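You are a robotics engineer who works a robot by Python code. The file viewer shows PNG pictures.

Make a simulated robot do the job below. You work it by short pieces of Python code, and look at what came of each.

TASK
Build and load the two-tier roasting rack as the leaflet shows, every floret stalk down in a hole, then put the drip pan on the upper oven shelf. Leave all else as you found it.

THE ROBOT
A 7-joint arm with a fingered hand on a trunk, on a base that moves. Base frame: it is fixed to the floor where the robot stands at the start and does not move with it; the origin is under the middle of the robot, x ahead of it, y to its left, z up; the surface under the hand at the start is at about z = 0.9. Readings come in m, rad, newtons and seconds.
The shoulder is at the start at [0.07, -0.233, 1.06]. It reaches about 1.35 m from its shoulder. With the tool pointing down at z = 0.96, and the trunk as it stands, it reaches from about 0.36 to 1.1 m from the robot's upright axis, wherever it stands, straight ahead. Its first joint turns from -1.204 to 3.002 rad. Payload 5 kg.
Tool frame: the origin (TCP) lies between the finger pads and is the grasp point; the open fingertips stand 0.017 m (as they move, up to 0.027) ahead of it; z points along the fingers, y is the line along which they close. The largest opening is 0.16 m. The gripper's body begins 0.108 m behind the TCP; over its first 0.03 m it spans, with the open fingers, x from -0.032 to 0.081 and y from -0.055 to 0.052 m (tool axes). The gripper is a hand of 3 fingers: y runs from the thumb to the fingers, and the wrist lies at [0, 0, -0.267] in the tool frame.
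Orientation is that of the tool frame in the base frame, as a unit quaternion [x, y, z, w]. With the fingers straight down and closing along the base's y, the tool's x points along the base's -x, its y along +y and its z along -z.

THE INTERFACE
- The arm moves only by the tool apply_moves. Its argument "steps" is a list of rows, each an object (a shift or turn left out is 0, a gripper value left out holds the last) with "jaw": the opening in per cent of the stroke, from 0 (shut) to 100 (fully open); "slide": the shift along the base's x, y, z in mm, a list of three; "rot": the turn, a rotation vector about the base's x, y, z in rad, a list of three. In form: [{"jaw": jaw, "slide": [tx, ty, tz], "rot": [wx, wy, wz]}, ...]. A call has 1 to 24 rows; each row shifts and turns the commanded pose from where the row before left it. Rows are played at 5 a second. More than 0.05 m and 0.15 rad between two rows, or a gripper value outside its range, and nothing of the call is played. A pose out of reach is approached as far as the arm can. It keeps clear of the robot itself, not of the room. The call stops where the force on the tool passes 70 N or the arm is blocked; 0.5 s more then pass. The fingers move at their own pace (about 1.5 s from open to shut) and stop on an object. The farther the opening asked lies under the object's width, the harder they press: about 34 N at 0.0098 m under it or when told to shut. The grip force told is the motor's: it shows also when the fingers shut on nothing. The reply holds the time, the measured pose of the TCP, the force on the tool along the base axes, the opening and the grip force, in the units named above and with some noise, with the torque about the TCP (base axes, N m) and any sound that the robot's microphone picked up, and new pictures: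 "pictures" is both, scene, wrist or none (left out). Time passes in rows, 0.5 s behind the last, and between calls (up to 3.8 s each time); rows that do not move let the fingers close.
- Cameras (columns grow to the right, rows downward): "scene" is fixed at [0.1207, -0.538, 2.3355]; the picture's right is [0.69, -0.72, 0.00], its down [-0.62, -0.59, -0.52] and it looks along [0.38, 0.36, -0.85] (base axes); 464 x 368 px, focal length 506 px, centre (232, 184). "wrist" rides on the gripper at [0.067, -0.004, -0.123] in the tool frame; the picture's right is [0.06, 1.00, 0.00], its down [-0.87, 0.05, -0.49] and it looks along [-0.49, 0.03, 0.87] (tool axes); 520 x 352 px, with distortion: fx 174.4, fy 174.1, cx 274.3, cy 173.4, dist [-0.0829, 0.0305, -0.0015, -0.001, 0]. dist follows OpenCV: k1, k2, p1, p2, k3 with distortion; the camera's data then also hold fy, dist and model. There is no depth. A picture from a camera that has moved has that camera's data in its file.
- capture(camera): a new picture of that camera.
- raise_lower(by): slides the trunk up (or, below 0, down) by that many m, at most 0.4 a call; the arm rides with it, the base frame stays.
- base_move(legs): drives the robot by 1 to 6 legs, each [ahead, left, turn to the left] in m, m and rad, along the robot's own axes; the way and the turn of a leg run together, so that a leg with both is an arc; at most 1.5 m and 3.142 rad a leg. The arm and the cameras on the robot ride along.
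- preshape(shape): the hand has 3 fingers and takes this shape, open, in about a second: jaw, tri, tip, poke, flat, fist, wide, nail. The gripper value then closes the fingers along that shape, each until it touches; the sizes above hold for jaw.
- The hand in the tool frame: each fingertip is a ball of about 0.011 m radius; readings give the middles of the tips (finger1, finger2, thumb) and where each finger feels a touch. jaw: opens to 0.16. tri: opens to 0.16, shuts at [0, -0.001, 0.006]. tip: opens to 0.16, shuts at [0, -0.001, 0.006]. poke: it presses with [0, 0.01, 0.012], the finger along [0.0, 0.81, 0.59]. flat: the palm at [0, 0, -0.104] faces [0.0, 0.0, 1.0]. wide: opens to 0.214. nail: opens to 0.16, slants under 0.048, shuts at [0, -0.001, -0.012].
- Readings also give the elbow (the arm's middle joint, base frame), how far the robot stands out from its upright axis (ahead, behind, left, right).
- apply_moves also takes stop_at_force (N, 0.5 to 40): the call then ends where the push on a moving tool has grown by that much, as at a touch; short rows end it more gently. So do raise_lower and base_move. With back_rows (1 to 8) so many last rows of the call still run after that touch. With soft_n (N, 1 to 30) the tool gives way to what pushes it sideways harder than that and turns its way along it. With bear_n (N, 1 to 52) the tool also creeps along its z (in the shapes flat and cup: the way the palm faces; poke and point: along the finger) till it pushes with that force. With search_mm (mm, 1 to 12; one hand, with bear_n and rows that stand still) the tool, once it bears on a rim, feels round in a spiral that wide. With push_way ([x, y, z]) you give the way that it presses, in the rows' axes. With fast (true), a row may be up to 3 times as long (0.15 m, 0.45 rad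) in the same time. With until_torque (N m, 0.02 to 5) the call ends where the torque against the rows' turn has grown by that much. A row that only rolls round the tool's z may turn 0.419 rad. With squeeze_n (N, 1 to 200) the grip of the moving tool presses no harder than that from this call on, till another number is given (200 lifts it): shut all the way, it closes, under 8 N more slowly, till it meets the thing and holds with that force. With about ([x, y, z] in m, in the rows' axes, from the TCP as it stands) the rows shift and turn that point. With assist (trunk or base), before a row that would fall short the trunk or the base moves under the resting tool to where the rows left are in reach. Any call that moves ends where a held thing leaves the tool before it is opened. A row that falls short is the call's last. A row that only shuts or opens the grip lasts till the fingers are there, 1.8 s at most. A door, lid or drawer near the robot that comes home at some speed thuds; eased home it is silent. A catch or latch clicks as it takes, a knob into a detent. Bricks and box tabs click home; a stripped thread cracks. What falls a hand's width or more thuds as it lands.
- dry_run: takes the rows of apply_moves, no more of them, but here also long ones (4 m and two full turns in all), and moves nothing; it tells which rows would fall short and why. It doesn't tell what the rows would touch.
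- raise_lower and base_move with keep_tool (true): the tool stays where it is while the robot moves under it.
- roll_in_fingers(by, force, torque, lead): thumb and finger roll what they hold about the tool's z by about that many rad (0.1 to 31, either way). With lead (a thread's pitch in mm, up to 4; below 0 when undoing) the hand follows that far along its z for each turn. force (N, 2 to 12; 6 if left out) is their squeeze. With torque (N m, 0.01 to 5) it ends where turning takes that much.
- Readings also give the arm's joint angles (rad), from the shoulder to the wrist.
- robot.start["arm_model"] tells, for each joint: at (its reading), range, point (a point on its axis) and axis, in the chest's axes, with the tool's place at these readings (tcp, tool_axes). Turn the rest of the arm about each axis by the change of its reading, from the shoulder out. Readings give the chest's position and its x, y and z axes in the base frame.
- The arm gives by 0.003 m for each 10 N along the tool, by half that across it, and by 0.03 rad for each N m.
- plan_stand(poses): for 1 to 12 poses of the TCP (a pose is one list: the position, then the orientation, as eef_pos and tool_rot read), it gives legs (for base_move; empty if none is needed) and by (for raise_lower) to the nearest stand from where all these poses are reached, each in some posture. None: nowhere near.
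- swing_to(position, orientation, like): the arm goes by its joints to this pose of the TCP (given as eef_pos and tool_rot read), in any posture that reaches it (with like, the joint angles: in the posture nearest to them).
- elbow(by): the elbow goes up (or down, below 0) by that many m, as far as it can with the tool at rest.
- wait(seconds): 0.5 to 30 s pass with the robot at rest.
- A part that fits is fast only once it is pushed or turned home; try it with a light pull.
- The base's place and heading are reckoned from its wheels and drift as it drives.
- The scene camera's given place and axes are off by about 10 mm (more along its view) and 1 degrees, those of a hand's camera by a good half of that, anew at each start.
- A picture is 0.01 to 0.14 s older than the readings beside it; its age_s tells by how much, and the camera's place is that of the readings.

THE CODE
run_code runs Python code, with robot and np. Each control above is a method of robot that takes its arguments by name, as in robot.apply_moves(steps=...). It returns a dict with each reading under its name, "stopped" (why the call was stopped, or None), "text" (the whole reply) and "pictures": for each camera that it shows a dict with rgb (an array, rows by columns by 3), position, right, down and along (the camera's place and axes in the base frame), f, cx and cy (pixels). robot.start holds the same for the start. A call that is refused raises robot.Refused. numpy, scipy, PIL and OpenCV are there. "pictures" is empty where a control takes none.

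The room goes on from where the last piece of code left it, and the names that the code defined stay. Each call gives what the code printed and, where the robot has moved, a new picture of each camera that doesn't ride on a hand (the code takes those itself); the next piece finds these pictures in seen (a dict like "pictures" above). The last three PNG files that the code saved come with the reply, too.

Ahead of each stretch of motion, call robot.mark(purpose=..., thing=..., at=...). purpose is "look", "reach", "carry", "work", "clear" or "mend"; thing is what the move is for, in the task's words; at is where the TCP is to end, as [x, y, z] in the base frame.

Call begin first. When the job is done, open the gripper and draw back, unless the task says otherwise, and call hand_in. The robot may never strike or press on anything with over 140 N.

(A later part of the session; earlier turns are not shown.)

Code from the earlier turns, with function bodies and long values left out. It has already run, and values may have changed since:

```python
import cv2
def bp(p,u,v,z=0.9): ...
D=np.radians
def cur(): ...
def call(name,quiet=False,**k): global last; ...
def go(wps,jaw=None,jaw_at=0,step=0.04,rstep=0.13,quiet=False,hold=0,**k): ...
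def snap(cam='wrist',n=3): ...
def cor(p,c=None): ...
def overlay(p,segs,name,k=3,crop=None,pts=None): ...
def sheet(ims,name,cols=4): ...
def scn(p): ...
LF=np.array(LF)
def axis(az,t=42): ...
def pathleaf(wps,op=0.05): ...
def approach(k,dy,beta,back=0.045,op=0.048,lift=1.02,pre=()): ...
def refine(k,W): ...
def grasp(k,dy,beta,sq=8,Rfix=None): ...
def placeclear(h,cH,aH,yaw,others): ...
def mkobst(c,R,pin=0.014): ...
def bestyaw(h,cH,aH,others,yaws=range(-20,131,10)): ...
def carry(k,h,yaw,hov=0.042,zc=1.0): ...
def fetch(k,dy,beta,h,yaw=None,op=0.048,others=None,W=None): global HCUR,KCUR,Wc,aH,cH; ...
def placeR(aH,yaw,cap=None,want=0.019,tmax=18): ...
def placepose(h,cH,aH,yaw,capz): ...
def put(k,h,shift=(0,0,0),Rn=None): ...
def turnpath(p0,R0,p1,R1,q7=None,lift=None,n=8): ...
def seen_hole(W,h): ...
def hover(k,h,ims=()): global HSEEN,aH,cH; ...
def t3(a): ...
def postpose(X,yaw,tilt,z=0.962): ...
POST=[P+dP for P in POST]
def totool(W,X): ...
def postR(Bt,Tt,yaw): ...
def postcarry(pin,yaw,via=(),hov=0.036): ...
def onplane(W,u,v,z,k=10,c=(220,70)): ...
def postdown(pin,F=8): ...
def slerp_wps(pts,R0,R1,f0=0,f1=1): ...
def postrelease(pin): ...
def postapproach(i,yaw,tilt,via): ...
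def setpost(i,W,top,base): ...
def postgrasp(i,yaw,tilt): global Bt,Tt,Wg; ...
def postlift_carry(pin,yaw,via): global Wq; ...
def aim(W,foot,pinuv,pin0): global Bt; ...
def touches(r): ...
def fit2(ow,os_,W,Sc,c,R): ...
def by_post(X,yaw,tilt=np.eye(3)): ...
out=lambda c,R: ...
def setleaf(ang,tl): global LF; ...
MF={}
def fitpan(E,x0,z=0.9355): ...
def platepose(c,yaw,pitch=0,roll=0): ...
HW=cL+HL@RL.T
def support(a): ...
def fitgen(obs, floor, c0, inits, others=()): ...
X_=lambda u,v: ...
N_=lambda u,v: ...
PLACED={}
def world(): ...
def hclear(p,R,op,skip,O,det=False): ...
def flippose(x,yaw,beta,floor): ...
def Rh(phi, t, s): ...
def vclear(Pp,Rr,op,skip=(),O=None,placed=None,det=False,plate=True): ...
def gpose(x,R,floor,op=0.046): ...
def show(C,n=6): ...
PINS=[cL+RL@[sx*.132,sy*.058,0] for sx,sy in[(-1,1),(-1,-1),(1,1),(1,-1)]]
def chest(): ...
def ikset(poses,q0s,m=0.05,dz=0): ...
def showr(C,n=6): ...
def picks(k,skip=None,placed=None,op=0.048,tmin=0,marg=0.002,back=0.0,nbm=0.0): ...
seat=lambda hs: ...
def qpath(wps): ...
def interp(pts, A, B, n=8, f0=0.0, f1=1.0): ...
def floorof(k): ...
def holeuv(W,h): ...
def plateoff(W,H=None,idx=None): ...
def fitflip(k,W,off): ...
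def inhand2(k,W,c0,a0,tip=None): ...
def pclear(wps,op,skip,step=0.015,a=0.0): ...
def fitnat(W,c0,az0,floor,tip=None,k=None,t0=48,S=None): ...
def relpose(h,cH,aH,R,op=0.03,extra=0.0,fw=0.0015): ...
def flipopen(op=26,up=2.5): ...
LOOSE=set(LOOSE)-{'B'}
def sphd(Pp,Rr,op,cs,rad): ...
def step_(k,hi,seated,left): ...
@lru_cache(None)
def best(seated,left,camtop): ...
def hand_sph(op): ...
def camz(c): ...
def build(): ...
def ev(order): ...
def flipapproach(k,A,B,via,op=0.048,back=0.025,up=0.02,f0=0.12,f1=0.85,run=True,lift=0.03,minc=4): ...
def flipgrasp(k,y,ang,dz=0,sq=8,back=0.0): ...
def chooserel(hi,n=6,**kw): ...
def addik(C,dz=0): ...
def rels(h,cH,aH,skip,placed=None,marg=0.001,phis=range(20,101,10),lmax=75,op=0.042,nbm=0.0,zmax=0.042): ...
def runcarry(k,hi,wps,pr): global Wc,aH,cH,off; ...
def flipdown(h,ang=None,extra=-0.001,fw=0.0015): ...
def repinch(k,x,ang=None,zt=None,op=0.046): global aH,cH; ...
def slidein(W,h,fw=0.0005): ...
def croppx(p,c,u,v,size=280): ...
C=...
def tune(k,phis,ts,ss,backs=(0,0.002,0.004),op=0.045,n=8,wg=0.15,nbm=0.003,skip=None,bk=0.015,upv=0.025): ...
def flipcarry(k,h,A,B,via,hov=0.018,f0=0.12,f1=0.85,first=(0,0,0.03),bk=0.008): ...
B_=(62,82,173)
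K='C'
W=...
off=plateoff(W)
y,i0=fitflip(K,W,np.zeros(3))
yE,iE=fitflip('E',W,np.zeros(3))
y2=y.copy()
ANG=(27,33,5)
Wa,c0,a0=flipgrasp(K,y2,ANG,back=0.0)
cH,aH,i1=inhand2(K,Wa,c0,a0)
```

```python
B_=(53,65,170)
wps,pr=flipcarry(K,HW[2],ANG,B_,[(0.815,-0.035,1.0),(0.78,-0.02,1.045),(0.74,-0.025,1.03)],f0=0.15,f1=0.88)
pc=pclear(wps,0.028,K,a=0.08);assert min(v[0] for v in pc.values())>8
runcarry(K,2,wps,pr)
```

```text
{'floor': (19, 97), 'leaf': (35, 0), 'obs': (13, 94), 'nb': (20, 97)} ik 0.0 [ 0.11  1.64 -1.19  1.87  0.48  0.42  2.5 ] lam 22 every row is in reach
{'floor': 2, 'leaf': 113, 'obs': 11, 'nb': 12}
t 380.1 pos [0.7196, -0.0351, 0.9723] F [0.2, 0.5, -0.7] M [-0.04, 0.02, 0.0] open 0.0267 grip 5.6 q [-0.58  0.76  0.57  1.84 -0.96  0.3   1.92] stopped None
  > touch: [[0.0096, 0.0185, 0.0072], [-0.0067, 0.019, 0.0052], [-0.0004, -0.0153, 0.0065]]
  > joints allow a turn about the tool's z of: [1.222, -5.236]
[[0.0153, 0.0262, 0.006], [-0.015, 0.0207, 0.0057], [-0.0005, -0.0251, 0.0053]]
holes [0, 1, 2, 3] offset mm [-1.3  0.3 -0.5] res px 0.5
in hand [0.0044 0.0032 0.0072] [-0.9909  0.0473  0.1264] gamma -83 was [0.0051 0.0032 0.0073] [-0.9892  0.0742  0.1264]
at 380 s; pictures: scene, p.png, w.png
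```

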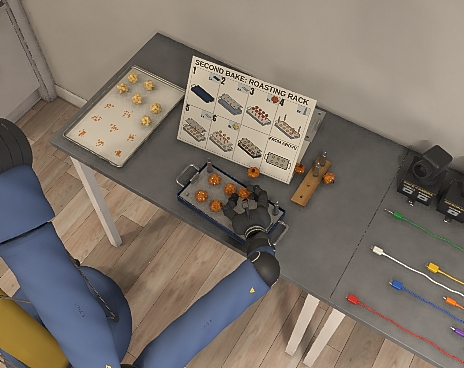

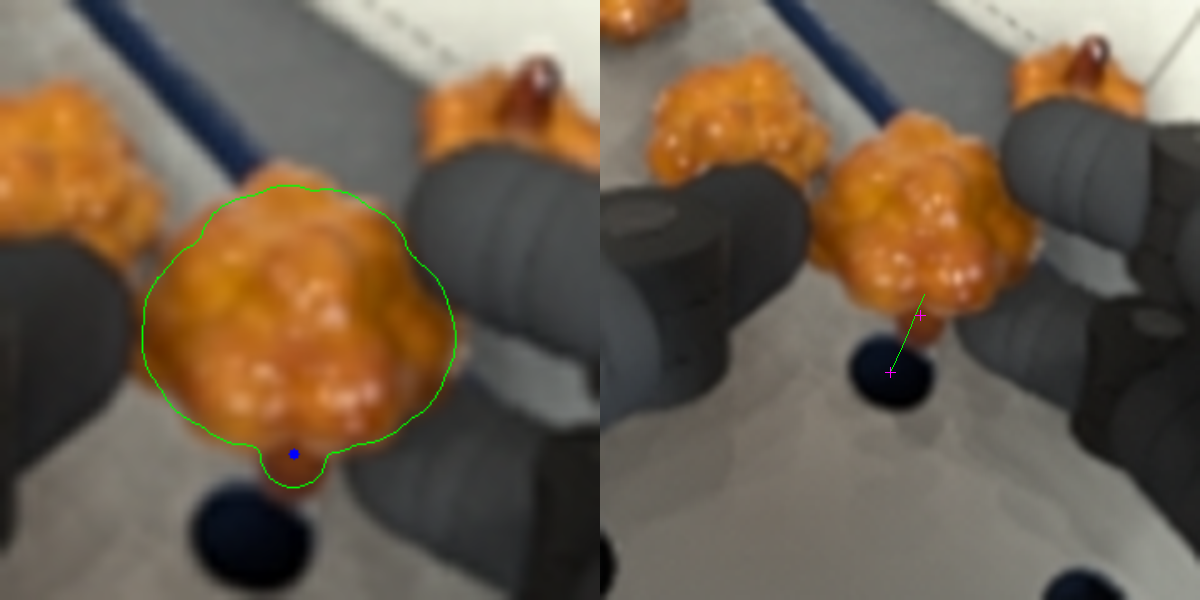

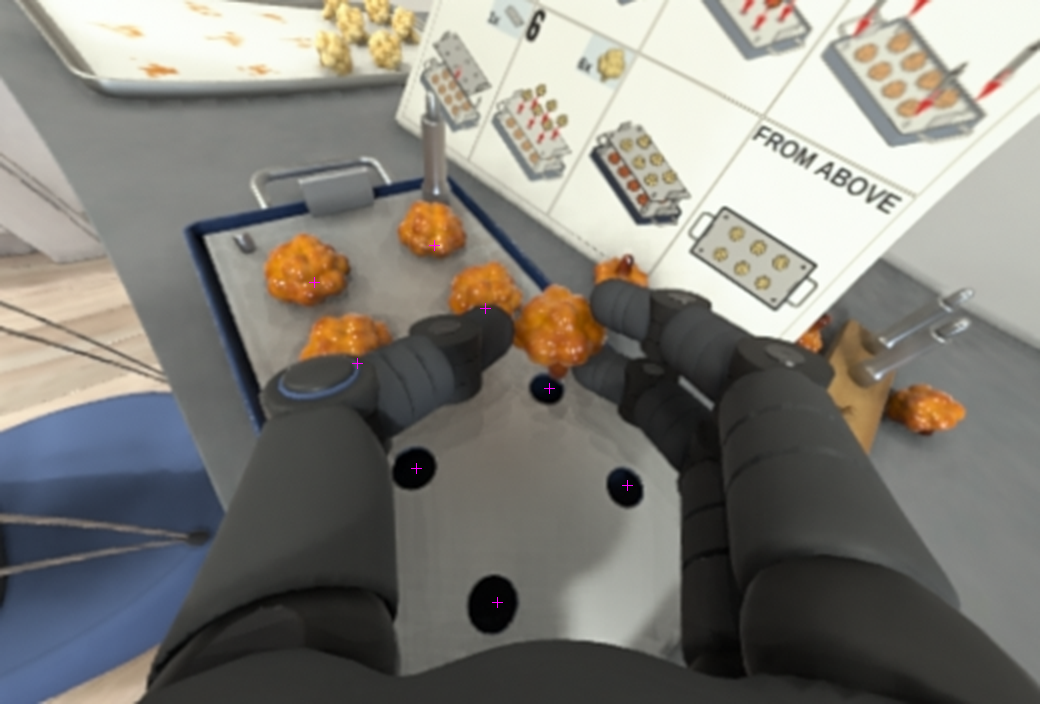

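```python
W,im=flipdown(HW[2]+off*[1,1,0],None,-0.001,fw=0.0025)
W,im2=flipopen(op=30,up=2.5);sheet([im,im2],'p.png',2)
```

```text
lam 21 z 25.9 left [-0.0015  0.0016  0.0004] [0.0, -0.3, -0.4] None
tip [-0.0014  0.0041  0.0049] lam 21.315812906929697
t 383.4 pos [0.717, -0.0313, 0.9592] F [0.9, 0.1, 0.2] M [0.0, -0.02, 0.01] open 0.0477 grip 0.1 q [-0.58  0.75  0.55  1.82 -0.95  0.3   1.9 ] stopped None
  > joints allow a turn about the tool's z of: [1.222, -5.236]
[[0.0148, 0.0352, 0.0071], [-0.0154, 0.034, 0.006], [-0.0004, -0.0353, 0.0051]]
at 383 s; pictures: scene, p.png
```

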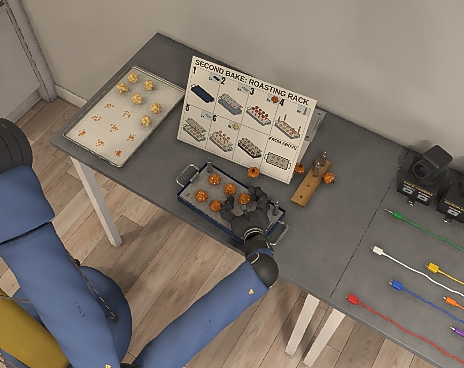

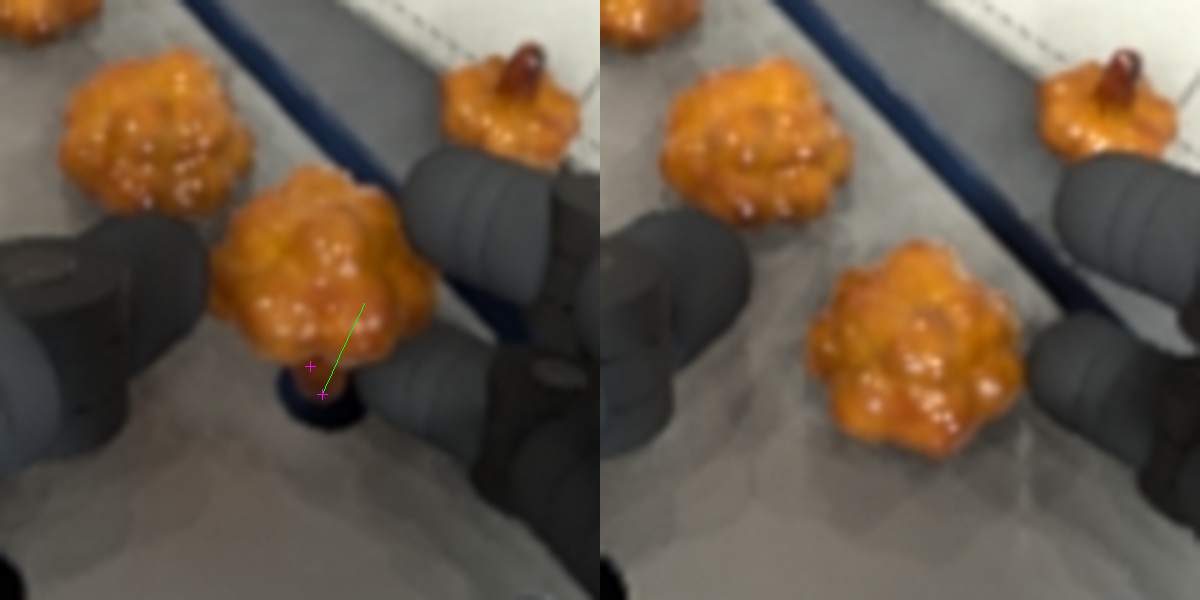

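```python
LOOSE.discard('C');PLACED['C']=HW[2]+[0,0,0.008]
K='E';MF['E']=yE;y,im=fitflip('E',W,np.zeros(3));MF['E']=np.r_[(y[:3]+yE[:3])/2,y[3:]]
tune('E',range(5,31,3),range(36,52,2),(4,8),n=6,wg=0.3)
ANG=(17,44,7)
flipapproach(K,B_,ANG,[(0.73,-0.02,1.03),(0.78,0.0,1.03),(0.81,0.013,0.995)],f0=0.03,f1=0.75,back=0.015,up=0.03,op=0.047,run=False);sheet([im],'c.png',1)
```

```text
E [  0.8303   0.0198   0.9134 173.7631 169.5808] -> [  0.8315   0.0215   0.9137 179.5548 169.1718]
(14, 48, 8, 0) up 4.8 g -143 ay 0.13 {'floor': 2, 'leaf': 5, 'obs': 7, 'nb': 2}
(11, 48, 4, 0) up 6.6 g -143 ay 0.08 {'floor': 2, 'leaf': 5, 'obs': 6, 'nb': 2}
(14, 46, 8, 0) up 4.6 g -145 ay 0.13 {'floor': 2, 'leaf': 4, 'obs': 8, 'nb': 3}
(11, 46, 4, 0) up 6.3 g -145 ay 0.08 {'floor': 2, 'leaf': 4, 'obs': 8, 'nb': 3}
(14, 48, 8, 0.002) up 4.8 g -143 ay 0.13 {'floor': 2, 'leaf': 7, 'obs': 5, 'nb': 3}
(14, 46, 4, 0) up 6.3 g -145 ay 0.09 {'floor': 2, 'leaf': 6, 'obs': 6, 'nb': 2}
way {'floor': (34, 97), 'leaf': (34, 97), 'obs': (18, 0), 'nb': (23, 0)} in {'floor': 2, 'leaf': 5, 'obs': 7, 'nb': 0} up 4.8 aH [-0.5424  0.1233 -0.831 ] every row is in reach
at 383 s; pictures: scene, c.png
```

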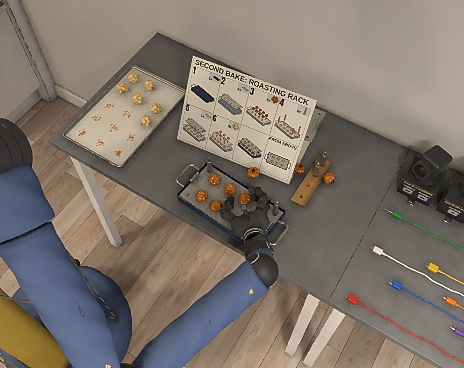

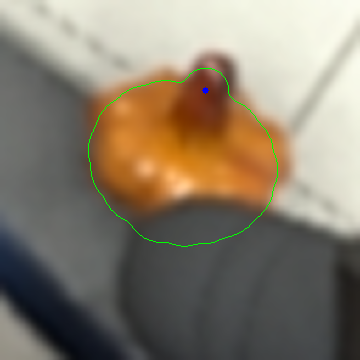

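```python
ANG=(14,45,7)
W=flipapproach(K,B_,ANG,[(0.73,-0.02,1.03),(0.78,0.0,1.03),(0.81,0.013,0.995)],f0=0.03,f1=0.75,back=0.008,up=0.028,op=0.047)
y,i0=fitflip(K,W,np.zeros(3));sheet([i0],'c.png',1)
overlay(W,[np.r_[LF,LF[:1]]],'w.png',2,pts=list(HW)+[MF[j][:3] for j in LOOSE])
Sn=snap('scene',4);overlay(Sn,[],'s.png',6,(190,130,330,250))
```

```text
way {'floor': (33, 97), 'leaf': (25, 97), 'obs': (18, 0), 'nb': (21, 97)} in {'floor': 2, 'leaf': 4, 'obs': 8, 'nb': 4} up 4.9 aH [-0.5559  0.1155 -0.8232] every row is in reach
t 388.2 pos [0.8214, 0.0181, 0.9567] F [0.0, 0.3, 0.0] M [-0.02, -0.02, 0.0] open 0.0471 grip 0.1 q [-0.41  1.09  0.04  2.09 -0.48 -0.63 -0.13] stopped None
  > joints allow a turn about the tool's z of: [3.491, -2.967]
E [  0.8309   0.0207   0.9135 179.5548 169.1718] -> [  0.8299   0.0207   0.9135 174.5147 169.2658]
at 388 s; pictures: scene, c.png, w.png, s.png
```

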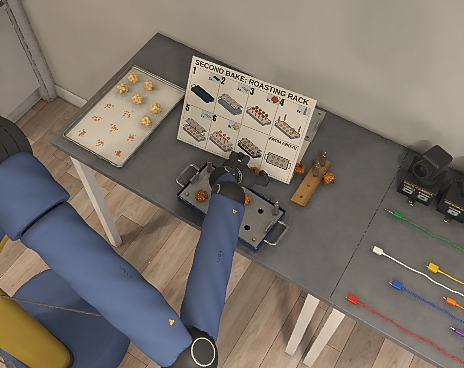

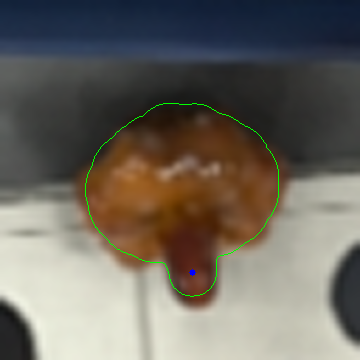

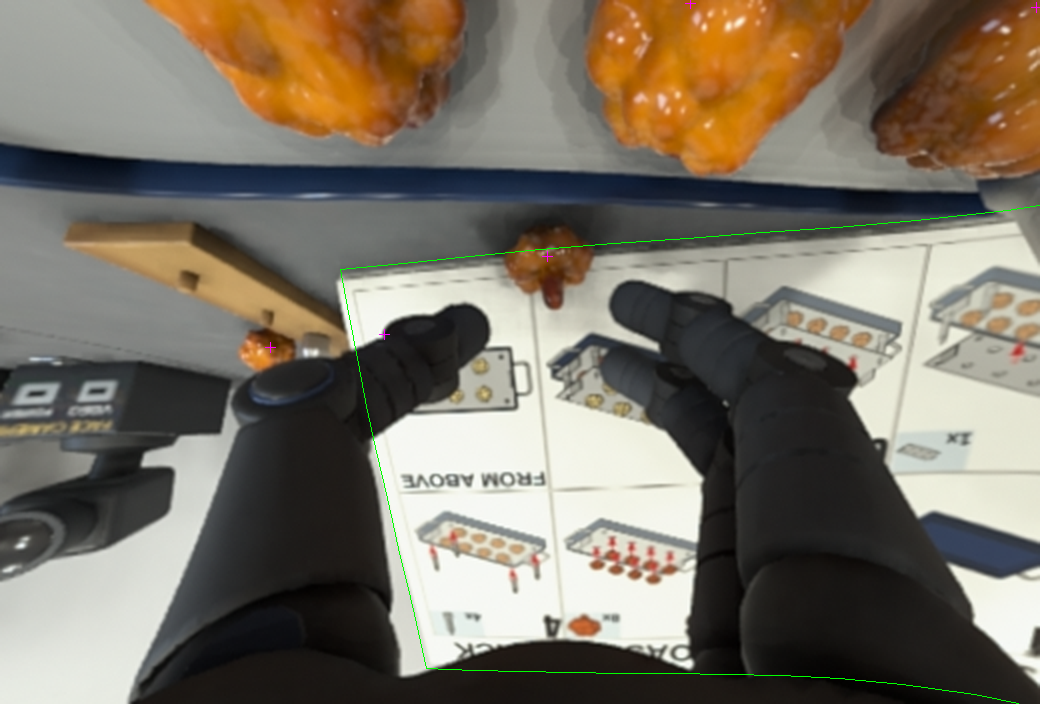

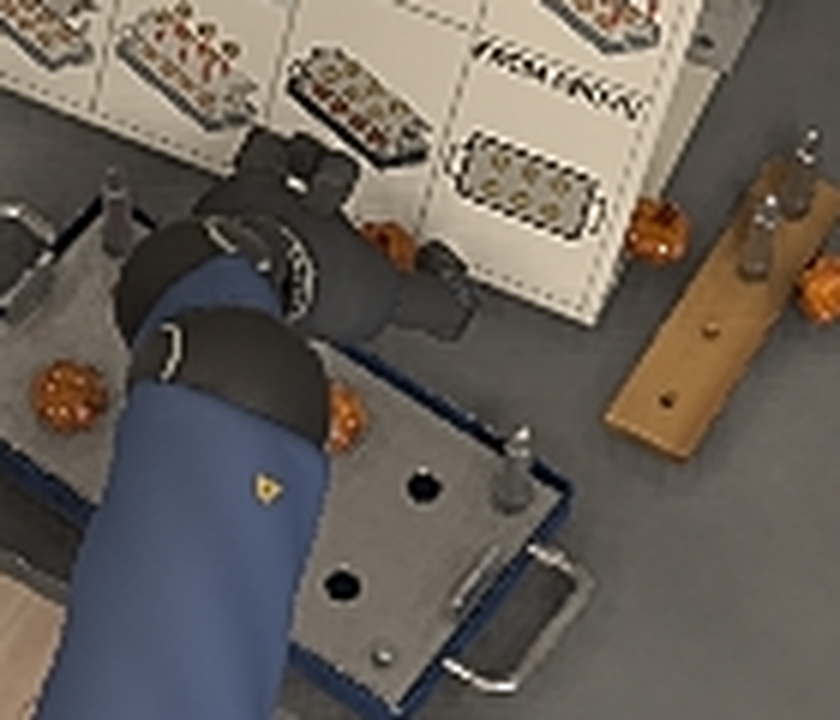

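```python
def flipgrasp(k,y,ang,dz=0,sq=8,back=0.0,F=None):
    R=Rh(*ang);p,up=gpose(y,R,floorof(k)+dz);p=p-back*np.array([np.cos(D(ang[0])),np.sin(D(ang[0])),0])
    kw=dict(stop_at_force=F) if F else {}
    r=go([(p-R[:,2]*0.004+[0,0,0.006],R),(p,R)],step=0.006 if F else 0.012,quiet=True,**kw)
    e=p-cur()[0];print('err',e,'F',r['wrist_force'],r.get('touch'))
    if r['stopped'] and np.linalg.norm(e)>0.004: raise Exception('touched early')
    if r['wrist_force'][2]>2.5: e[2]=max(e[2],0)+0.001
    rows=[{'slide':[float(v) for v in e*1000],'jaw':0}] if np.linalg.norm(e)>0.0012 else []
    r=call('apply_moves',steps=rows+[{'jaw':0}]*4+[{'jaw':0,'slide':[0,0,1]}]*2+[{'jaw':0}],squeeze_n=sq);print(r['fingertips'])
    W=snap();return W,W['R'].T@(y[:3]-W['tcp']),W['R'].T@axis(*y[3:])
MF[K]=y
Wa,c0,a0=flipgrasp(K,y,ANG,back=0.0,F=3)
cH,aH,i1=inhand2(K,Wa,c0,a0);sheet([cv2.resize(i1,(600,600)),overlay(Wa,[],None,5,(215,90,335,210))],'p.png',2)
Rl=chooserel(3,5,nbm=0.0,op=0.046);Rl=chooserel(1,4,nbm=0.0,op=0.046,phis=range(0,121,10))
```

```text
err [ 0.0008  0.0004 -0.0008] F [-0.2, -0.1, 0.6] None
t 392.5 pos [0.8244, 0.0181, 0.927] F [-0.1, -0.7, 0.8] M [-0.01, 0.03, 0.0] open 0.0247 grip 5.7 q [-0.39  1.04  0.    2.04 -0.43 -0.61 -0.2 ] stopped None
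  > touch: [[0.011, 0.0192, 0.0105], [-0.0094, 0.0085, 0.0117], [0.004, -0.0192, 0.008]]
  > joints allow a turn about the tool's z of: [3.84, -2.967]
[[0.0149, 0.0265, 0.0065], [-0.0148, 0.0114, 0.0069], [0.0003, -0.0295, 0.0048]]
in hand [ 0.0068 -0.0006  0.0076] [-0.543   0.1408 -0.8279] gamma -147 was [0.0055 0.0006 0.0075] [-0.5613  0.132  -0.817 ]
hole 3
   70 78 168 lam 71 z 30.9 {'floor': 6, 'leaf': 162, 'obs': 2, 'nb': 7} [ 1.23  1.48 -2.52  1.64  0.84  0.84  2.53]
   70 75 172 lam 73 z 31.7 {'floor': 4, 'leaf': 162, 'obs': 7, 'nb': 7} [ 1.31  1.53 -2.51  1.69  0.65  0.83  2.5 ]
   70 75 168 lam 74 z 30.6 {'floor': 6, 'leaf': 162, 'obs': 3, 'nb': 7} [ 1.3   1.53 -2.51  1.69  0.66  0.83  2.43]
   80 78 168 lam 71 z 30.9 {'floor': 6, 'leaf': 160, 'obs': 2, 'nb': 5} [ 1.26  1.45 -2.5   1.57  0.76  1.01  2.5 ]
   80 75 172 lam 73 z 31.7 {'floor': 4, 'leaf': 160, 'obs': 7, 'nb': 5} [ 1.36  1.5  -2.52  1.62  0.54  1.    2.44]
hole 1
   110 75 168 lam 74 z 30.6 {'floor': 6, 'leaf': 153, 'obs': 2, 'nb': 28} [ 1.34  1.24 -2.32  1.23 -0.96  1.51  1.02]
   20 78 176 lam 70 z 32.9 {'floor': 3, 'leaf': 189, 'obs': 2, 'nb': 37} [ 0.97  1.45 -2.51  1.89  1.33 -0.05  2.69]
   110 75 168 lam 74 z 32.6 {'floor': 8, 'leaf': 154, 'obs': 4, 'nb': 29} [ 1.35  1.25 -2.32  1.23 -0.97  1.51  1.01]
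   20 75 176 lam 73 z 32.6 {'floor': 3, 'leaf': 190, 'obs': 2, 'nb': 37} [ 1.02  1.5  -2.51  1.93  1.22 -0.06  2.68]
at 392 s; pictures: scene, p.png
```

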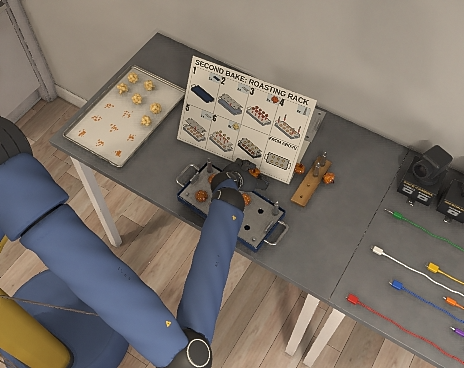

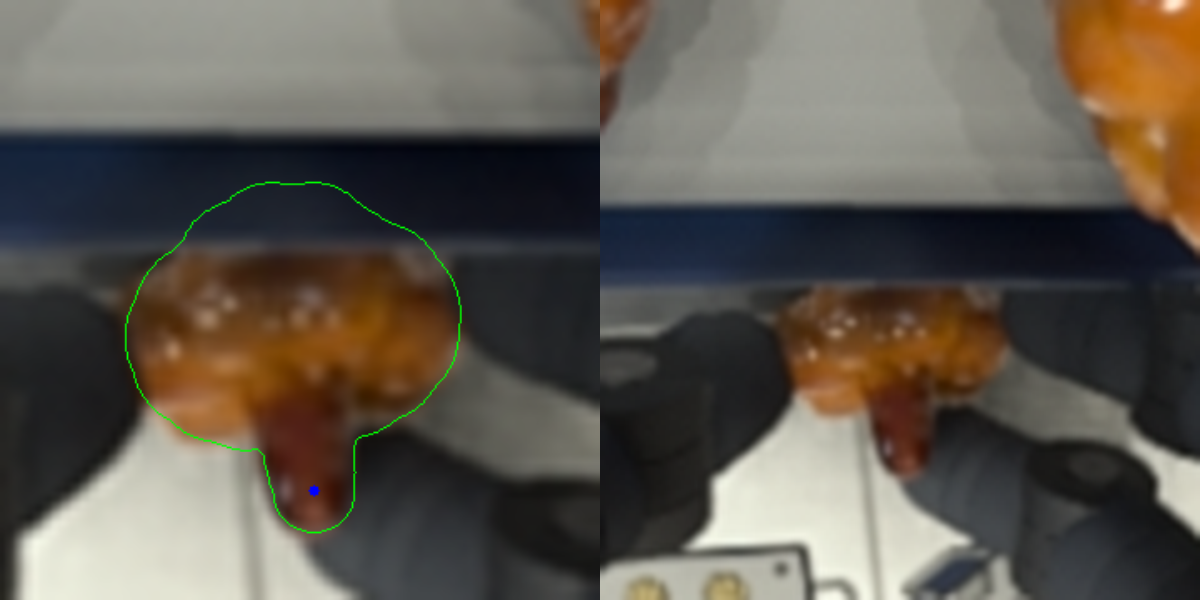

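```python
for B_ in [(50,84,174),(55,83,174),(60,82,174),(65,82,173),(60,85,174),(70,81,173)]:
    R=Rh(*B_);p,lam,z=relpose(HW[3],cH,aH,R,0.046,0.001,-0.002);print(B_,round(lam),round(z*1000),{q:round(v[0]*1000) for q,v in vclear(p[None],R[None],0.046,K).items()})
B_=(58,83,174)
wps,pr=flipcarry(K,HW[3],ANG,B_,[(0.81,0.012,1.0),(0.76,-0.01,1.045),(0.69,-0.03,1.04)],f0=0.15,f1=0.88,first=(0,0,0.035),bk=0.0)
```

```text
(50, 84, 174) 64 34 {'floor': 4, 'leaf': 168, 'obs': 1, 'nb': 1}
(55, 83, 174) 65 34 {'floor': 4, 'leaf': 167, 'obs': 0, 'nb': 3}
(60, 82, 174) 66 34 {'floor': 4, 'leaf': 165, 'obs': 2, 'nb': 6}
(65, 82, 173) 66 33 {'floor': 5, 'leaf': 164, 'obs': -1, 'nb': 9}
(60, 85, 174) 63 34 {'floor': 1, 'leaf': 165, 'obs': -3, 'nb': 6}
(70, 81, 173) 67 33 {'floor': 5, 'leaf': 164, 'obs': -2, 'nb': 8}
{'floor': (21, 97), 'leaf': (30, 0), 'obs': (17, 97), 'nb': (14, 97)} ik 0.0 [-0.62  0.67  0.58  1.71 -1.01  0.68  1.77] lam 65 every row is in reach
{'floor': 3, 'leaf': 165, 'obs': 1, 'nb': 2}
at 392 s; pictures: scene
```

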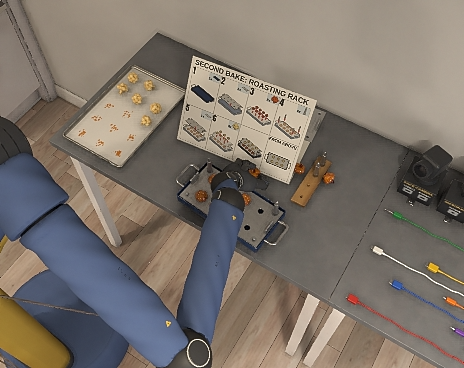

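```python
runcarry(K,3,wps,pr)
```

```text
t 398.2 pos [0.6591, -0.0335, 0.9784] F [-0.5, -0.8, -0.3] M [0.0, -0.01, 0.01] open 0.0223 grip 5.7 q [-0.64  0.7   0.56  1.73 -0.94  0.69  1.8 ] stopped None
  > touch: [[0.0118, 0.0184, 0.0109], [-0.0082, 0.0069, 0.0097], [0.0039, -0.0188, 0.0083]]
  > joints allow a turn about the tool's z of: [1.222, -5.585]
[[0.015, 0.0255, 0.0064], [-0.015, 0.0101, 0.0067], [-0.0002, -0.0278, 0.0045]]
holes [1, 3] offset mm [-0.6  0.3  0.4] res px 0.2
in hand [ 0.0093 -0.0001  0.0076] [-0.6204  0.1303 -0.7734] gamma -141 was [ 0.0068 -0.0006  0.0075] [-0.543   0.1408 -0.8279]
at 398 s; pictures: scene, p.png, w.png
```

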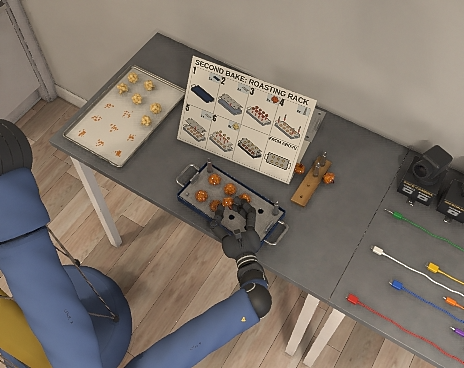

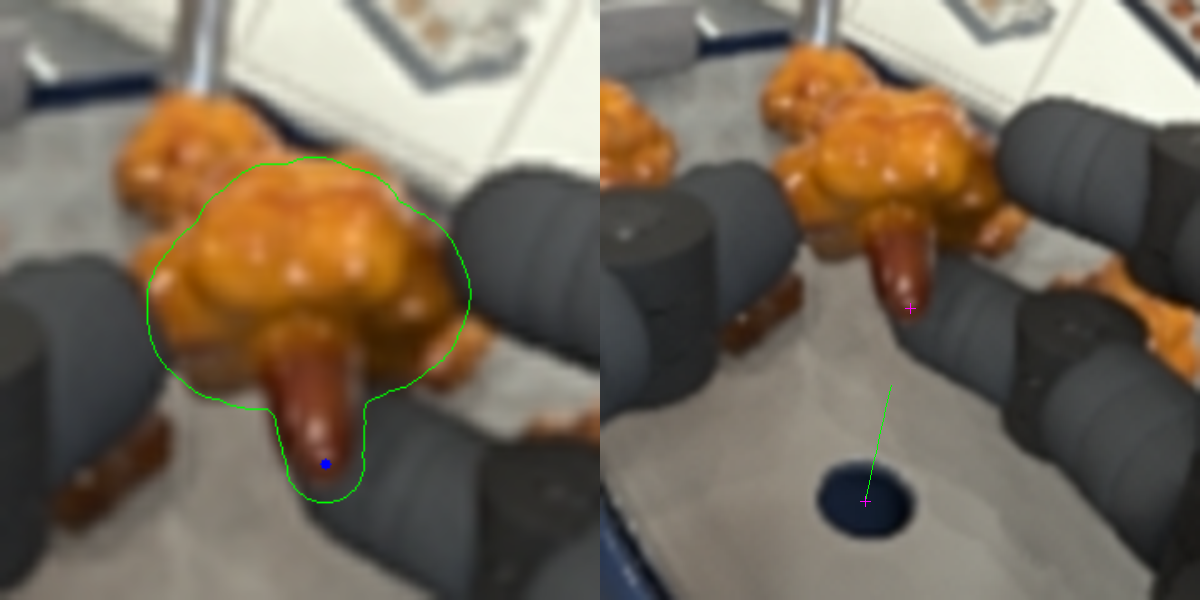

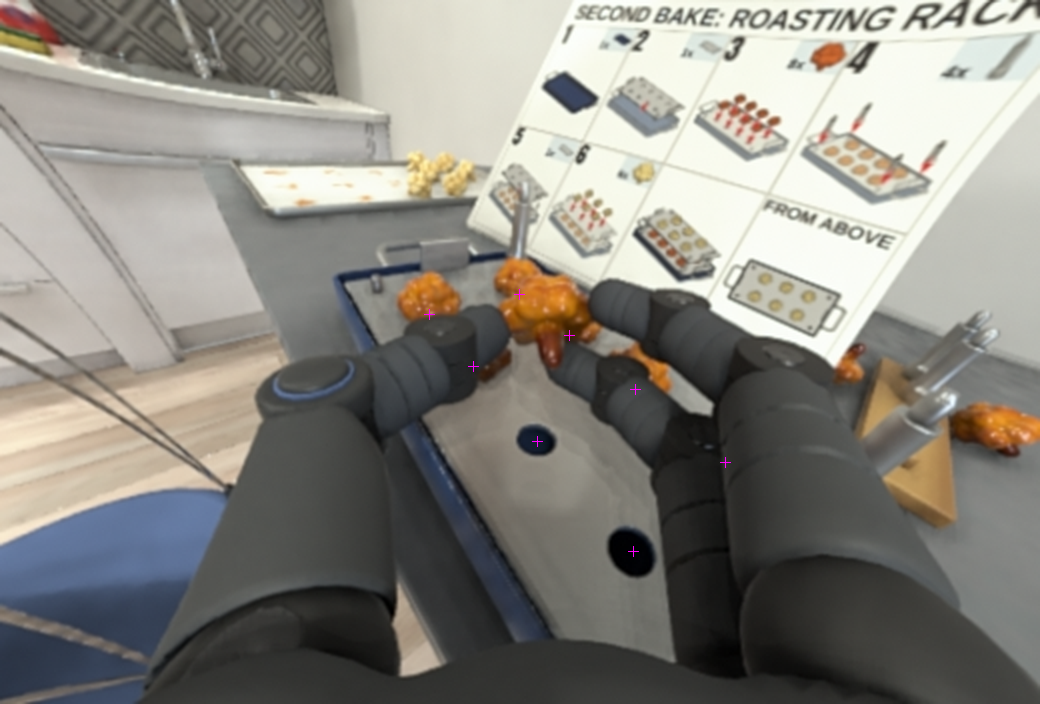

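```python
W,im=flipdown(HW[3]+off*[1,1,0],None,-0.0005,fw=-0.006)
W,im2=flipopen(op=30,up=1.5);sheet([im,im2],'p.png',2)
```

```text
lam 60 z 35.2 left [-0.0001 -0.0012 -0.0013] [-0.6, -0.8, -0.4] None
tip [-0.0021 -0.0069  0.0222] lam 59.44543692674815
t 401.4 pos [0.6553, -0.041, 0.9583] F [-0.3, 0.4, 0.0] M [-0.01, 0.01, -0.01] open 0.047 grip 0.2 q [-0.64  0.7   0.54  1.69 -0.94  0.71  1.77] stopped None
  > joints allow a turn about the tool's z of: [1.396, -5.585]
[[0.0147, 0.0353, 0.0059], [-0.0148, 0.0347, 0.0064], [0.0004, -0.036, 0.005]]
at 401 s; pictures: scene, p.png
```

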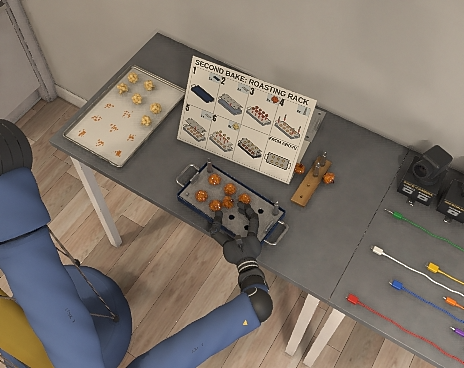

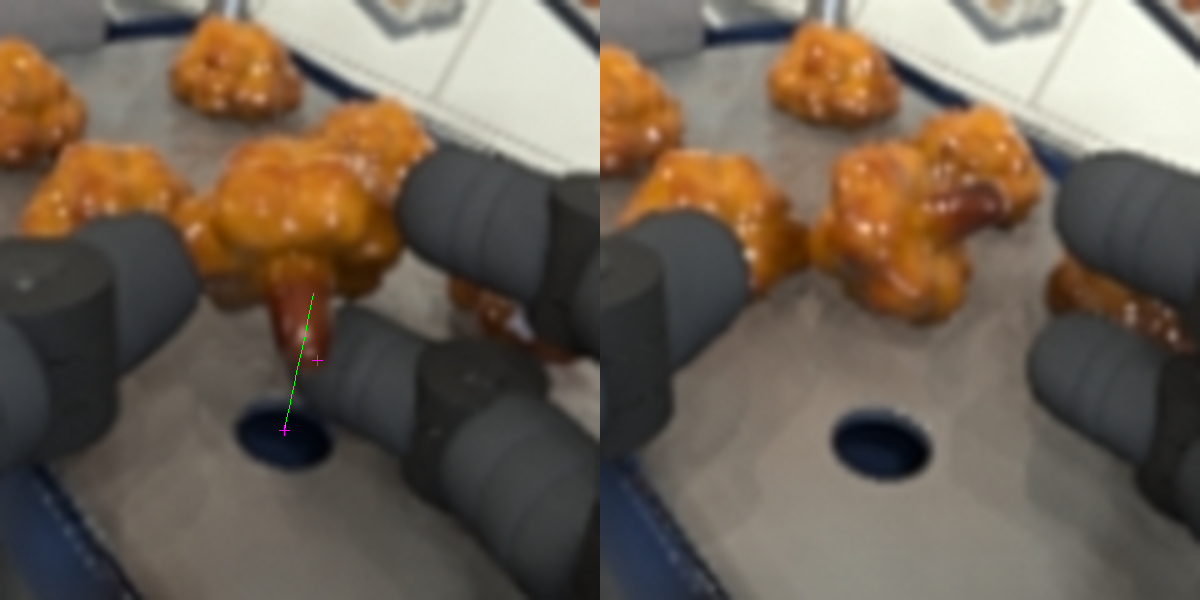

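```python
Sn=snap('scene',4);SnC=scn(Sn)
c=onplane(W,215+295/5,110+235/5,0.948);print(c)
tipw=np.array([215+388/5-.4,110+203/5-.4])
xE,ims=fitgen([(W,tipw,1),(SnC,None,0.7)],0.931,c,[(-45,120),(-70,125),(-20,115)],list(PLACED.values()))
sheet(ims,'c.png',2);overlay(Sn,[],'s.png',10,(190,160,290,240));MF['E']=xE
C=picks('E',tmin=0,marg=0.001,nbm=0.002,op=0.046);print(len(C));show(sorted([c for c in C if c['g']<0],key=lambda c:-c['g']),10);show(sorted([c for c in C if c['g']>0],key=lambda c:c['g']),5)
```

```text
[0.7981 0.333  0.948 ]
[  0.8504   0.2742   0.908  -56.9288  52.3817] [(array([-57.,  52.]), 35278), (array([-56.,  54.]), 36559), (array([-55.,  52.]), 37069)]
Traceback (most recent call last):
  File "code149", line 6, in <module>
    C=picks('E',tmin=0,marg=0.001,nbm=0.002,op=0.046);print(len(C));show(sorted([c for c in C if c['g']<0],key=lambda c:-c['g']),10);show(sorted([c for c in C if c['g']>0],key=lambda c:c['g']),5)
  File "code93", line 14, in picks
    o=vclear(np.array([c[3] for c in C]),np.array([c[4] for c in C]),op,skip or [k],placed=placed)
  File "code91", line 11, in vclear
    S=hand_sph(op);P=Pp[:,None]+np.einsum('nij,kj->nki',Rr,S[:,:3]);r=S[:,3];n=len(Pp);F=P.reshape(-1,3)
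                                ~~~~~~~~~^^^^^^^^^^^^^^^^^^^^^^^^^^
ValueError: einstein sum subscripts string contains too many subscripts for operand 0
at 401 s; pictures: c.png, s.png
```

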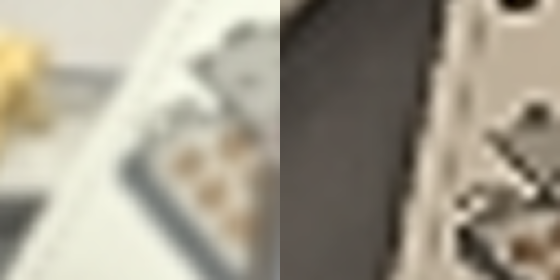

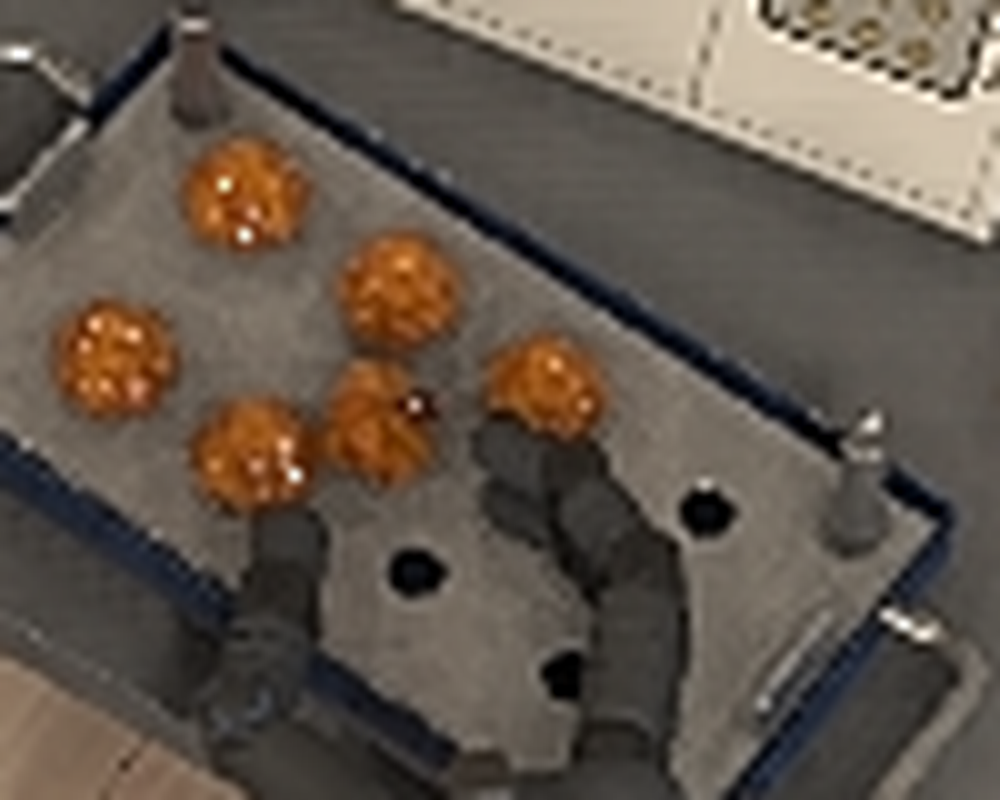

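```python
c=bp(cor(W),215+295/5,110+235/5,0.948);print(c, bp(SnC,190+37.8,160+42.4,0.948))
xE,ims=fitgen([(W,tipw,1),(SnC,np.array([190+41.8-.45,160+40.3-.45]),0.7)],0.931,c,[(-45,120),(-70,135),(-20,135)],list(PLACED.values()))
sheet(ims,'c.png',2);MF['E']=xE
C=picks('E',tmin=0,marg=0.001,nbm=0.003,op=0.046);print(len(C));show(sorted([c for c in C if c['g']<0],key=lambda c:-c['g']),10);show(sorted([c for c in C if c['g']>0],key=lambda c:c['g']),5)
```

```text
[ 0.6769 -0.0099  0.948 ] [ 0.6796 -0.0108  0.948 ]
[  0.6763  -0.0074   0.9452 -45.3162 129.6061] [(array([-45., 130.]), 28), (array([-45., 130.]), 28), (array([-45., 130.]), 28)]
58
   -10 75 16 g -63 ay -0.21 up 6.5 {'floor': 2, 'leaf': 150, 'obs': 2, 'nb': -1}
   -20 70 16 g -64 ay -0.09 up 6.2 {'floor': 2, 'leaf': 145, 'obs': 4, 'nb': 2}
   -30 65 8 g -66 ay -0.08 up 6.5 {'floor': 2, 'leaf': 142, 'obs': 11, 'nb': -2}
   -10 70 16 g -68 ay -0.20 up 6.2 {'floor': 2, 'leaf': 150, 'obs': 6, 'nb': 3}
   -20 65 8 g -68 ay -0.20 up 6.5 {'floor': 2, 'leaf': 146, 'obs': 16, 'nb': 0}
   -20 65 16 g -69 ay -0.08 up 5.9 {'floor': 2, 'leaf': 145, 'obs': 9, 'nb': 2}
   -30 60 8 g -71 ay -0.07 up 6.1 {'floor': 2, 'leaf': 142, 'obs': 16, 'nb': -1}
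   -10 65 16 g -72 ay -0.20 up 5.9 {'floor': 2, 'leaf': 150, 'obs': 10, 'nb': 6}
   -20 60 8 g -73 ay -0.20 up 6.1 {'floor': 2, 'leaf': 147, 'obs': 20, 'nb': 4}
   -20 60 16 g -73 ay -0.07 up 5.6 {'floor': 2, 'leaf': 146, 'obs': 12, 'nb': 3}
   -20 25 188 g 107 ay 0.20 up 5.6 {'floor': 2, 'leaf': 143, 'obs': 26, 'nb': -1}
   -20 20 188 g 112 ay 0.20 up 4.0 {'floor': 2, 'leaf': 142, 'obs': 27, 'nb': -2}
   -10 20 196 g 113 ay 0.21 up 5.4 {'floor': 2, 'leaf': 144, 'obs': 27, 'nb': 1}
   -10 15 196 g 118 ay 0.22 up 3.4 {'floor': 2, 'leaf': 143, 'obs': 28, 'nb': -1}
   150 5 -8 g 137 ay 0.30 up 0.0 {'floor': 3, 'leaf': 140, 'obs': 33, 'nb': -1}
at 401 s; pictures: c.png
```

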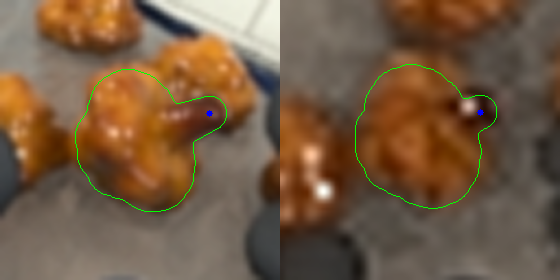

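```python
tune('E',range(-40,11,5),range(15,61,5),(0,4,8,12,16),backs=(-0.002,0,0.002),n=10,wg=0.08,op=0.044,nbm=0.001,bk=0.008,upv=0.03)
```

```text
(-15, 45, 16, -0.002) up 4.1 g -89 ay -0.12 {'floor': 2, 'leaf': 143, 'obs': 24, 'nb': 5}
(-20, 45, 16, 0) up 4.1 g -88 ay -0.06 {'floor': 2, 'leaf': 144, 'obs': 21, 'nb': 4}
(-15, 50, 16, -0.002) up 4.7 g -84 ay -0.12 {'floor': 2, 'leaf': 145, 'obs': 21, 'nb': 5}
(-15, 50, 12, -0.002) up 3.2 g -84 ay -0.19 {'floor': 2, 'leaf': 144, 'obs': 23, 'nb': 4}
(-15, 55, 16, -0.002) up 5.1 g -80 ay -0.12 {'floor': 2, 'leaf': 147, 'obs': 18, 'nb': 4}
(-20, 50, 12, 0) up 3.2 g -83 ay -0.13 {'floor': 2, 'leaf': 145, 'obs': 21, 'nb': 5}
(-10, 45, 16, -0.002) up 4.1 g -90 ay -0.18 {'floor': 2, 'leaf': 144, 'obs': 26, 'nb': 5}
(-15, 60, 16, -0.002) up 5.6 g -75 ay -0.13 {'floor': 2, 'leaf': 147, 'obs': 14, 'nb': 4}
(-15, 55, 12, -0.002) up 3.6 g -79 ay -0.19 {'floor': 2, 'leaf': 146, 'obs': 20, 'nb': 5}
(-20, 50, 16, 0) up 4.7 g -83 ay -0.06 {'floor': 2, 'leaf': 146, 'obs': 19, 'nb': 4}
at 401 s; pictures: none, as the robot has not moved
```

```python
ANG=(-18,45,14)
W=flipapproach(K,B_,ANG,[(0.655,-0.04,1.03),(0.66,-0.01,1.035)],f0=0.03,f1=0.8,back=0.008,up=0.03,op=0.044,minc=6)
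off=plateoff(W);y,i0=fitflip(K,W,off*[1,1,0]);sheet([i0],'c.png',1)
overlay(W,[],'w.png',2,pts=list(HW)+[MF[j][:3] for j in LOOSE])
```

```text
way {'floor': (38, 97), 'leaf': (164, 97), 'obs': (34, 0), 'nb': (21, 97)} in {'floor': 2, 'leaf': 144, 'obs': 23, 'nb': 4} up 3.3 aH [-0.9926 -0.1169  0.0333] every row is in reach
t 406.1 pos [0.6676, -0.0078, 0.989] F [-0.3, 0.6, -0.5] M [-0.01, 0.0, 0.01] open 0.0442 grip 0.1 q [-0.61  0.56  0.29  2.4  -0.26 -1.21 -0.26] stopped None
  > joints allow a turn about the tool's z of: [2.094, -3.142]
holes [1, 2, 3] offset mm [-10.1  11.8   8. ] res px 4.9
E [  0.6662   0.0044   0.9452 -45.3162 129.6061] -> [  0.6666   0.0028   0.9454 -45.32   128.2874]
at 406 s; pictures: scene, c.png, w.png
```

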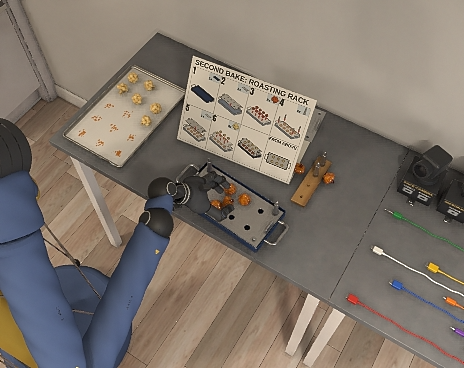

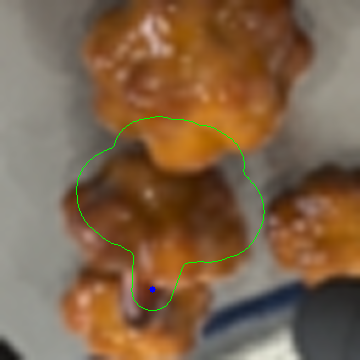

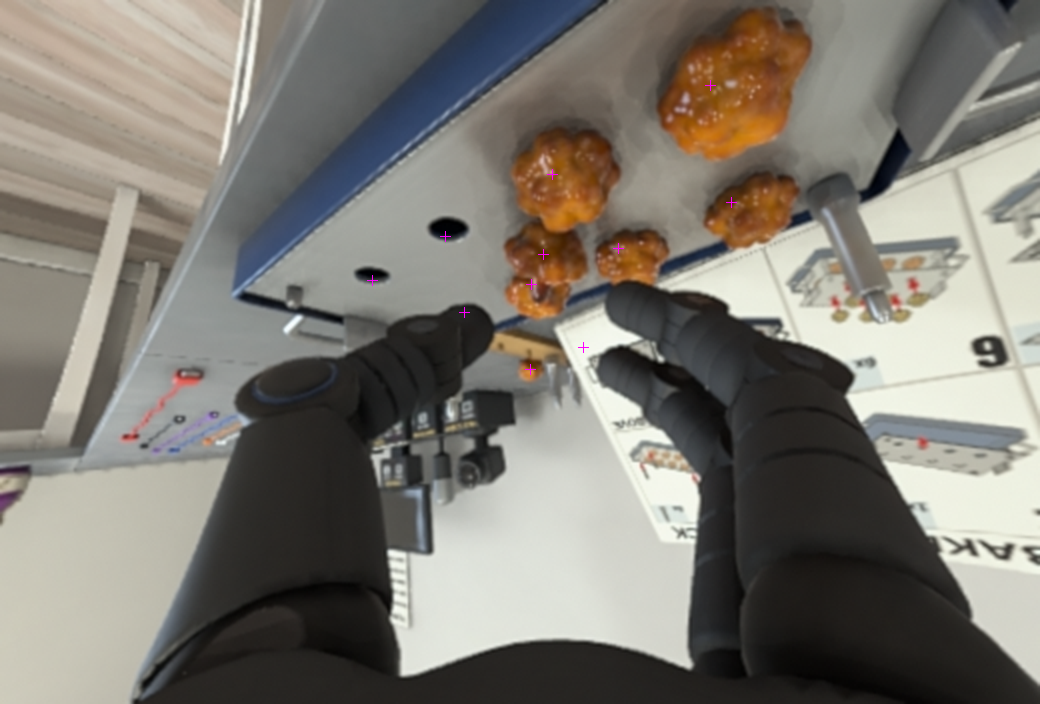

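```python
EMPTY=[0,1,3]
_po=plateoff
def plateoff(W,H=None,idx=None): return _po(W,H,idx or EMPTY)
off=plateoff(W);y,i0=fitflip(K,W,off*[1,1,0]);y[2]=0.9455
y[:2]=(y[:2]+MF[K][:2])/2
Wa,c0,a0=flipgrasp(K,y,ANG,back=-0.0005,F=3)
cH,aH,i1=inhand2(K,Wa,c0,a0);sheet([cv2.resize(i0,(600,600)),cv2.resize(i1,(600,600)),overlay(Wa,[],None,5,(215,90,335,210))],'p.png',3)
Rl=chooserel(3,5,nbm=0.0,op=0.046);Rl=chooserel(1,4,nbm=0.0,op=0.046,phis=range(0,121,10));Rl=chooserel(0,4,nbm=0.0,op=0.046,phis=range(0,121,10))
```

```text
holes [1, 3] offset mm [-2.7  3.8 -0.9] res px 0.3
E [  0.6736  -0.0037   0.9452 -45.3162 129.6061] -> [  0.6736  -0.0033   0.9452 -46.068  129.3406]
err [-0.0009 -0.0006 -0.0001] F [1.1, 0.4, 0.2] None
t 411.0 pos [0.675, -0.0059, 0.9561] F [-0.3, -0.3, 0.2] M [0.01, -0.06, 0.01] open 0.0249 grip 5.4 q [-0.6   0.52  0.19  2.35  0.07 -1.16 -0.56] stopped None
  > touch: [[0.0109, 0.0161, 0.0073], [-0.0074, 0.0143, 0.0074], [0.0021, -0.0177, 0.0069]]
  > joints allow a turn about the tool's z of: [1.571, -3.142]
[[0.0154, 0.024, 0.0057], [-0.0148, 0.0181, 0.0064], [0.0002, -0.0254, 0.0054]]
in hand [ 0.0066 -0.0003  0.0072] [-0.9861 -0.1552  0.06  ] gamma -87 was [ 0.0076 -0.0014  0.0073] [-0.9914 -0.1254  0.0383]
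hole 3
   40 81 172 lam 6 z 31.1 {'floor': 3, 'leaf': 183, 'obs': 4, 'nb': 9} [ 0.99  1.44 -2.51  1.79  1.24  0.3   2.64]
   40 75 168 lam 12 z 29.1 {'floor': 4, 'leaf': 182, 'obs': 2, 'nb': 7} [ 1.1   1.53 -2.51  1.87  1.01  0.29  2.51]
   50 75 168 lam 12 z 29.1 {'floor': 4, 'leaf': 177, 'obs': 2, 'nb': 12} [ 1.17  1.55 -2.51  1.8   0.9   0.49  2.51]
   60 75 168 lam 12 z 29.1 {'floor': 4, 'leaf': 172, 'obs': 2, 'nb': 18} [ 1.23  1.55 -2.52  1.72  0.8   0.68  2.5 ]
   40 75 172 lam 12 z 30.6 {'floor': 3, 'leaf': 182, 'obs': 7, 'nb': 8} [ 1.1   1.54 -2.51  1.87  1.01  0.29  2.58]
hole 1
   10 70 164 lam 18 z 27.1 {'floor': 1, 'leaf': 201, 'obs': 3, 'nb': 47} [ 1.02  1.5  -2.51  2.02  1.22 -0.27  2.43]
   10 65 164 lam 23 z 26.5 {'floor': 1, 'leaf': 201, 'obs': 5, 'nb': 47} [ 1.1   1.58 -2.5   2.07  1.03 -0.29  2.45]
   10 60 164 lam 27 z 25.8 {'floor': 1, 'leaf': 200, 'obs': 7, 'nb': 46} [ 1.23  1.66 -2.51  2.11  0.81 -0.32  2.48]
   10 55 164 lam 32 z 25.0 {'floor': 1, 'leaf': 196, 'obs': 8, 'nb': 46} [ 1.34  1.74 -2.5   2.14  0.58 -0.36  2.52]
hole 0
   90 55 164 lam 32 z 25.0 {'floor': 1, 'leaf': 104, 'obs': 3, 'nb': 30} [ 1.52  1.47 -2.29  1.5  -0.45  0.96  1.74]
   100 50 164 lam 37 z 24.1 {'floor': 1, 'leaf': 101, 'obs': 4, 'nb': 22} [ 1.56  1.4  -2.27  1.46 -0.72  0.94  1.48]
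   110 40 164 lam 47 z 22.1 {'floor': 2, 'leaf': 101, 'obs': 5, 'nb': 11} [ 1.65  1.36 -2.28  1.5  -0.93  0.75  1.3 ]
   120 40 164 lam 47 z 22.1 {'floor': 2, 'leaf': 98, 'obs': 5, 'nb': 6} [ 1.64  1.29 -2.3   1.44 -1.04  0.79  1.1 ]
at 411 s; pictures: scene, p.png
```

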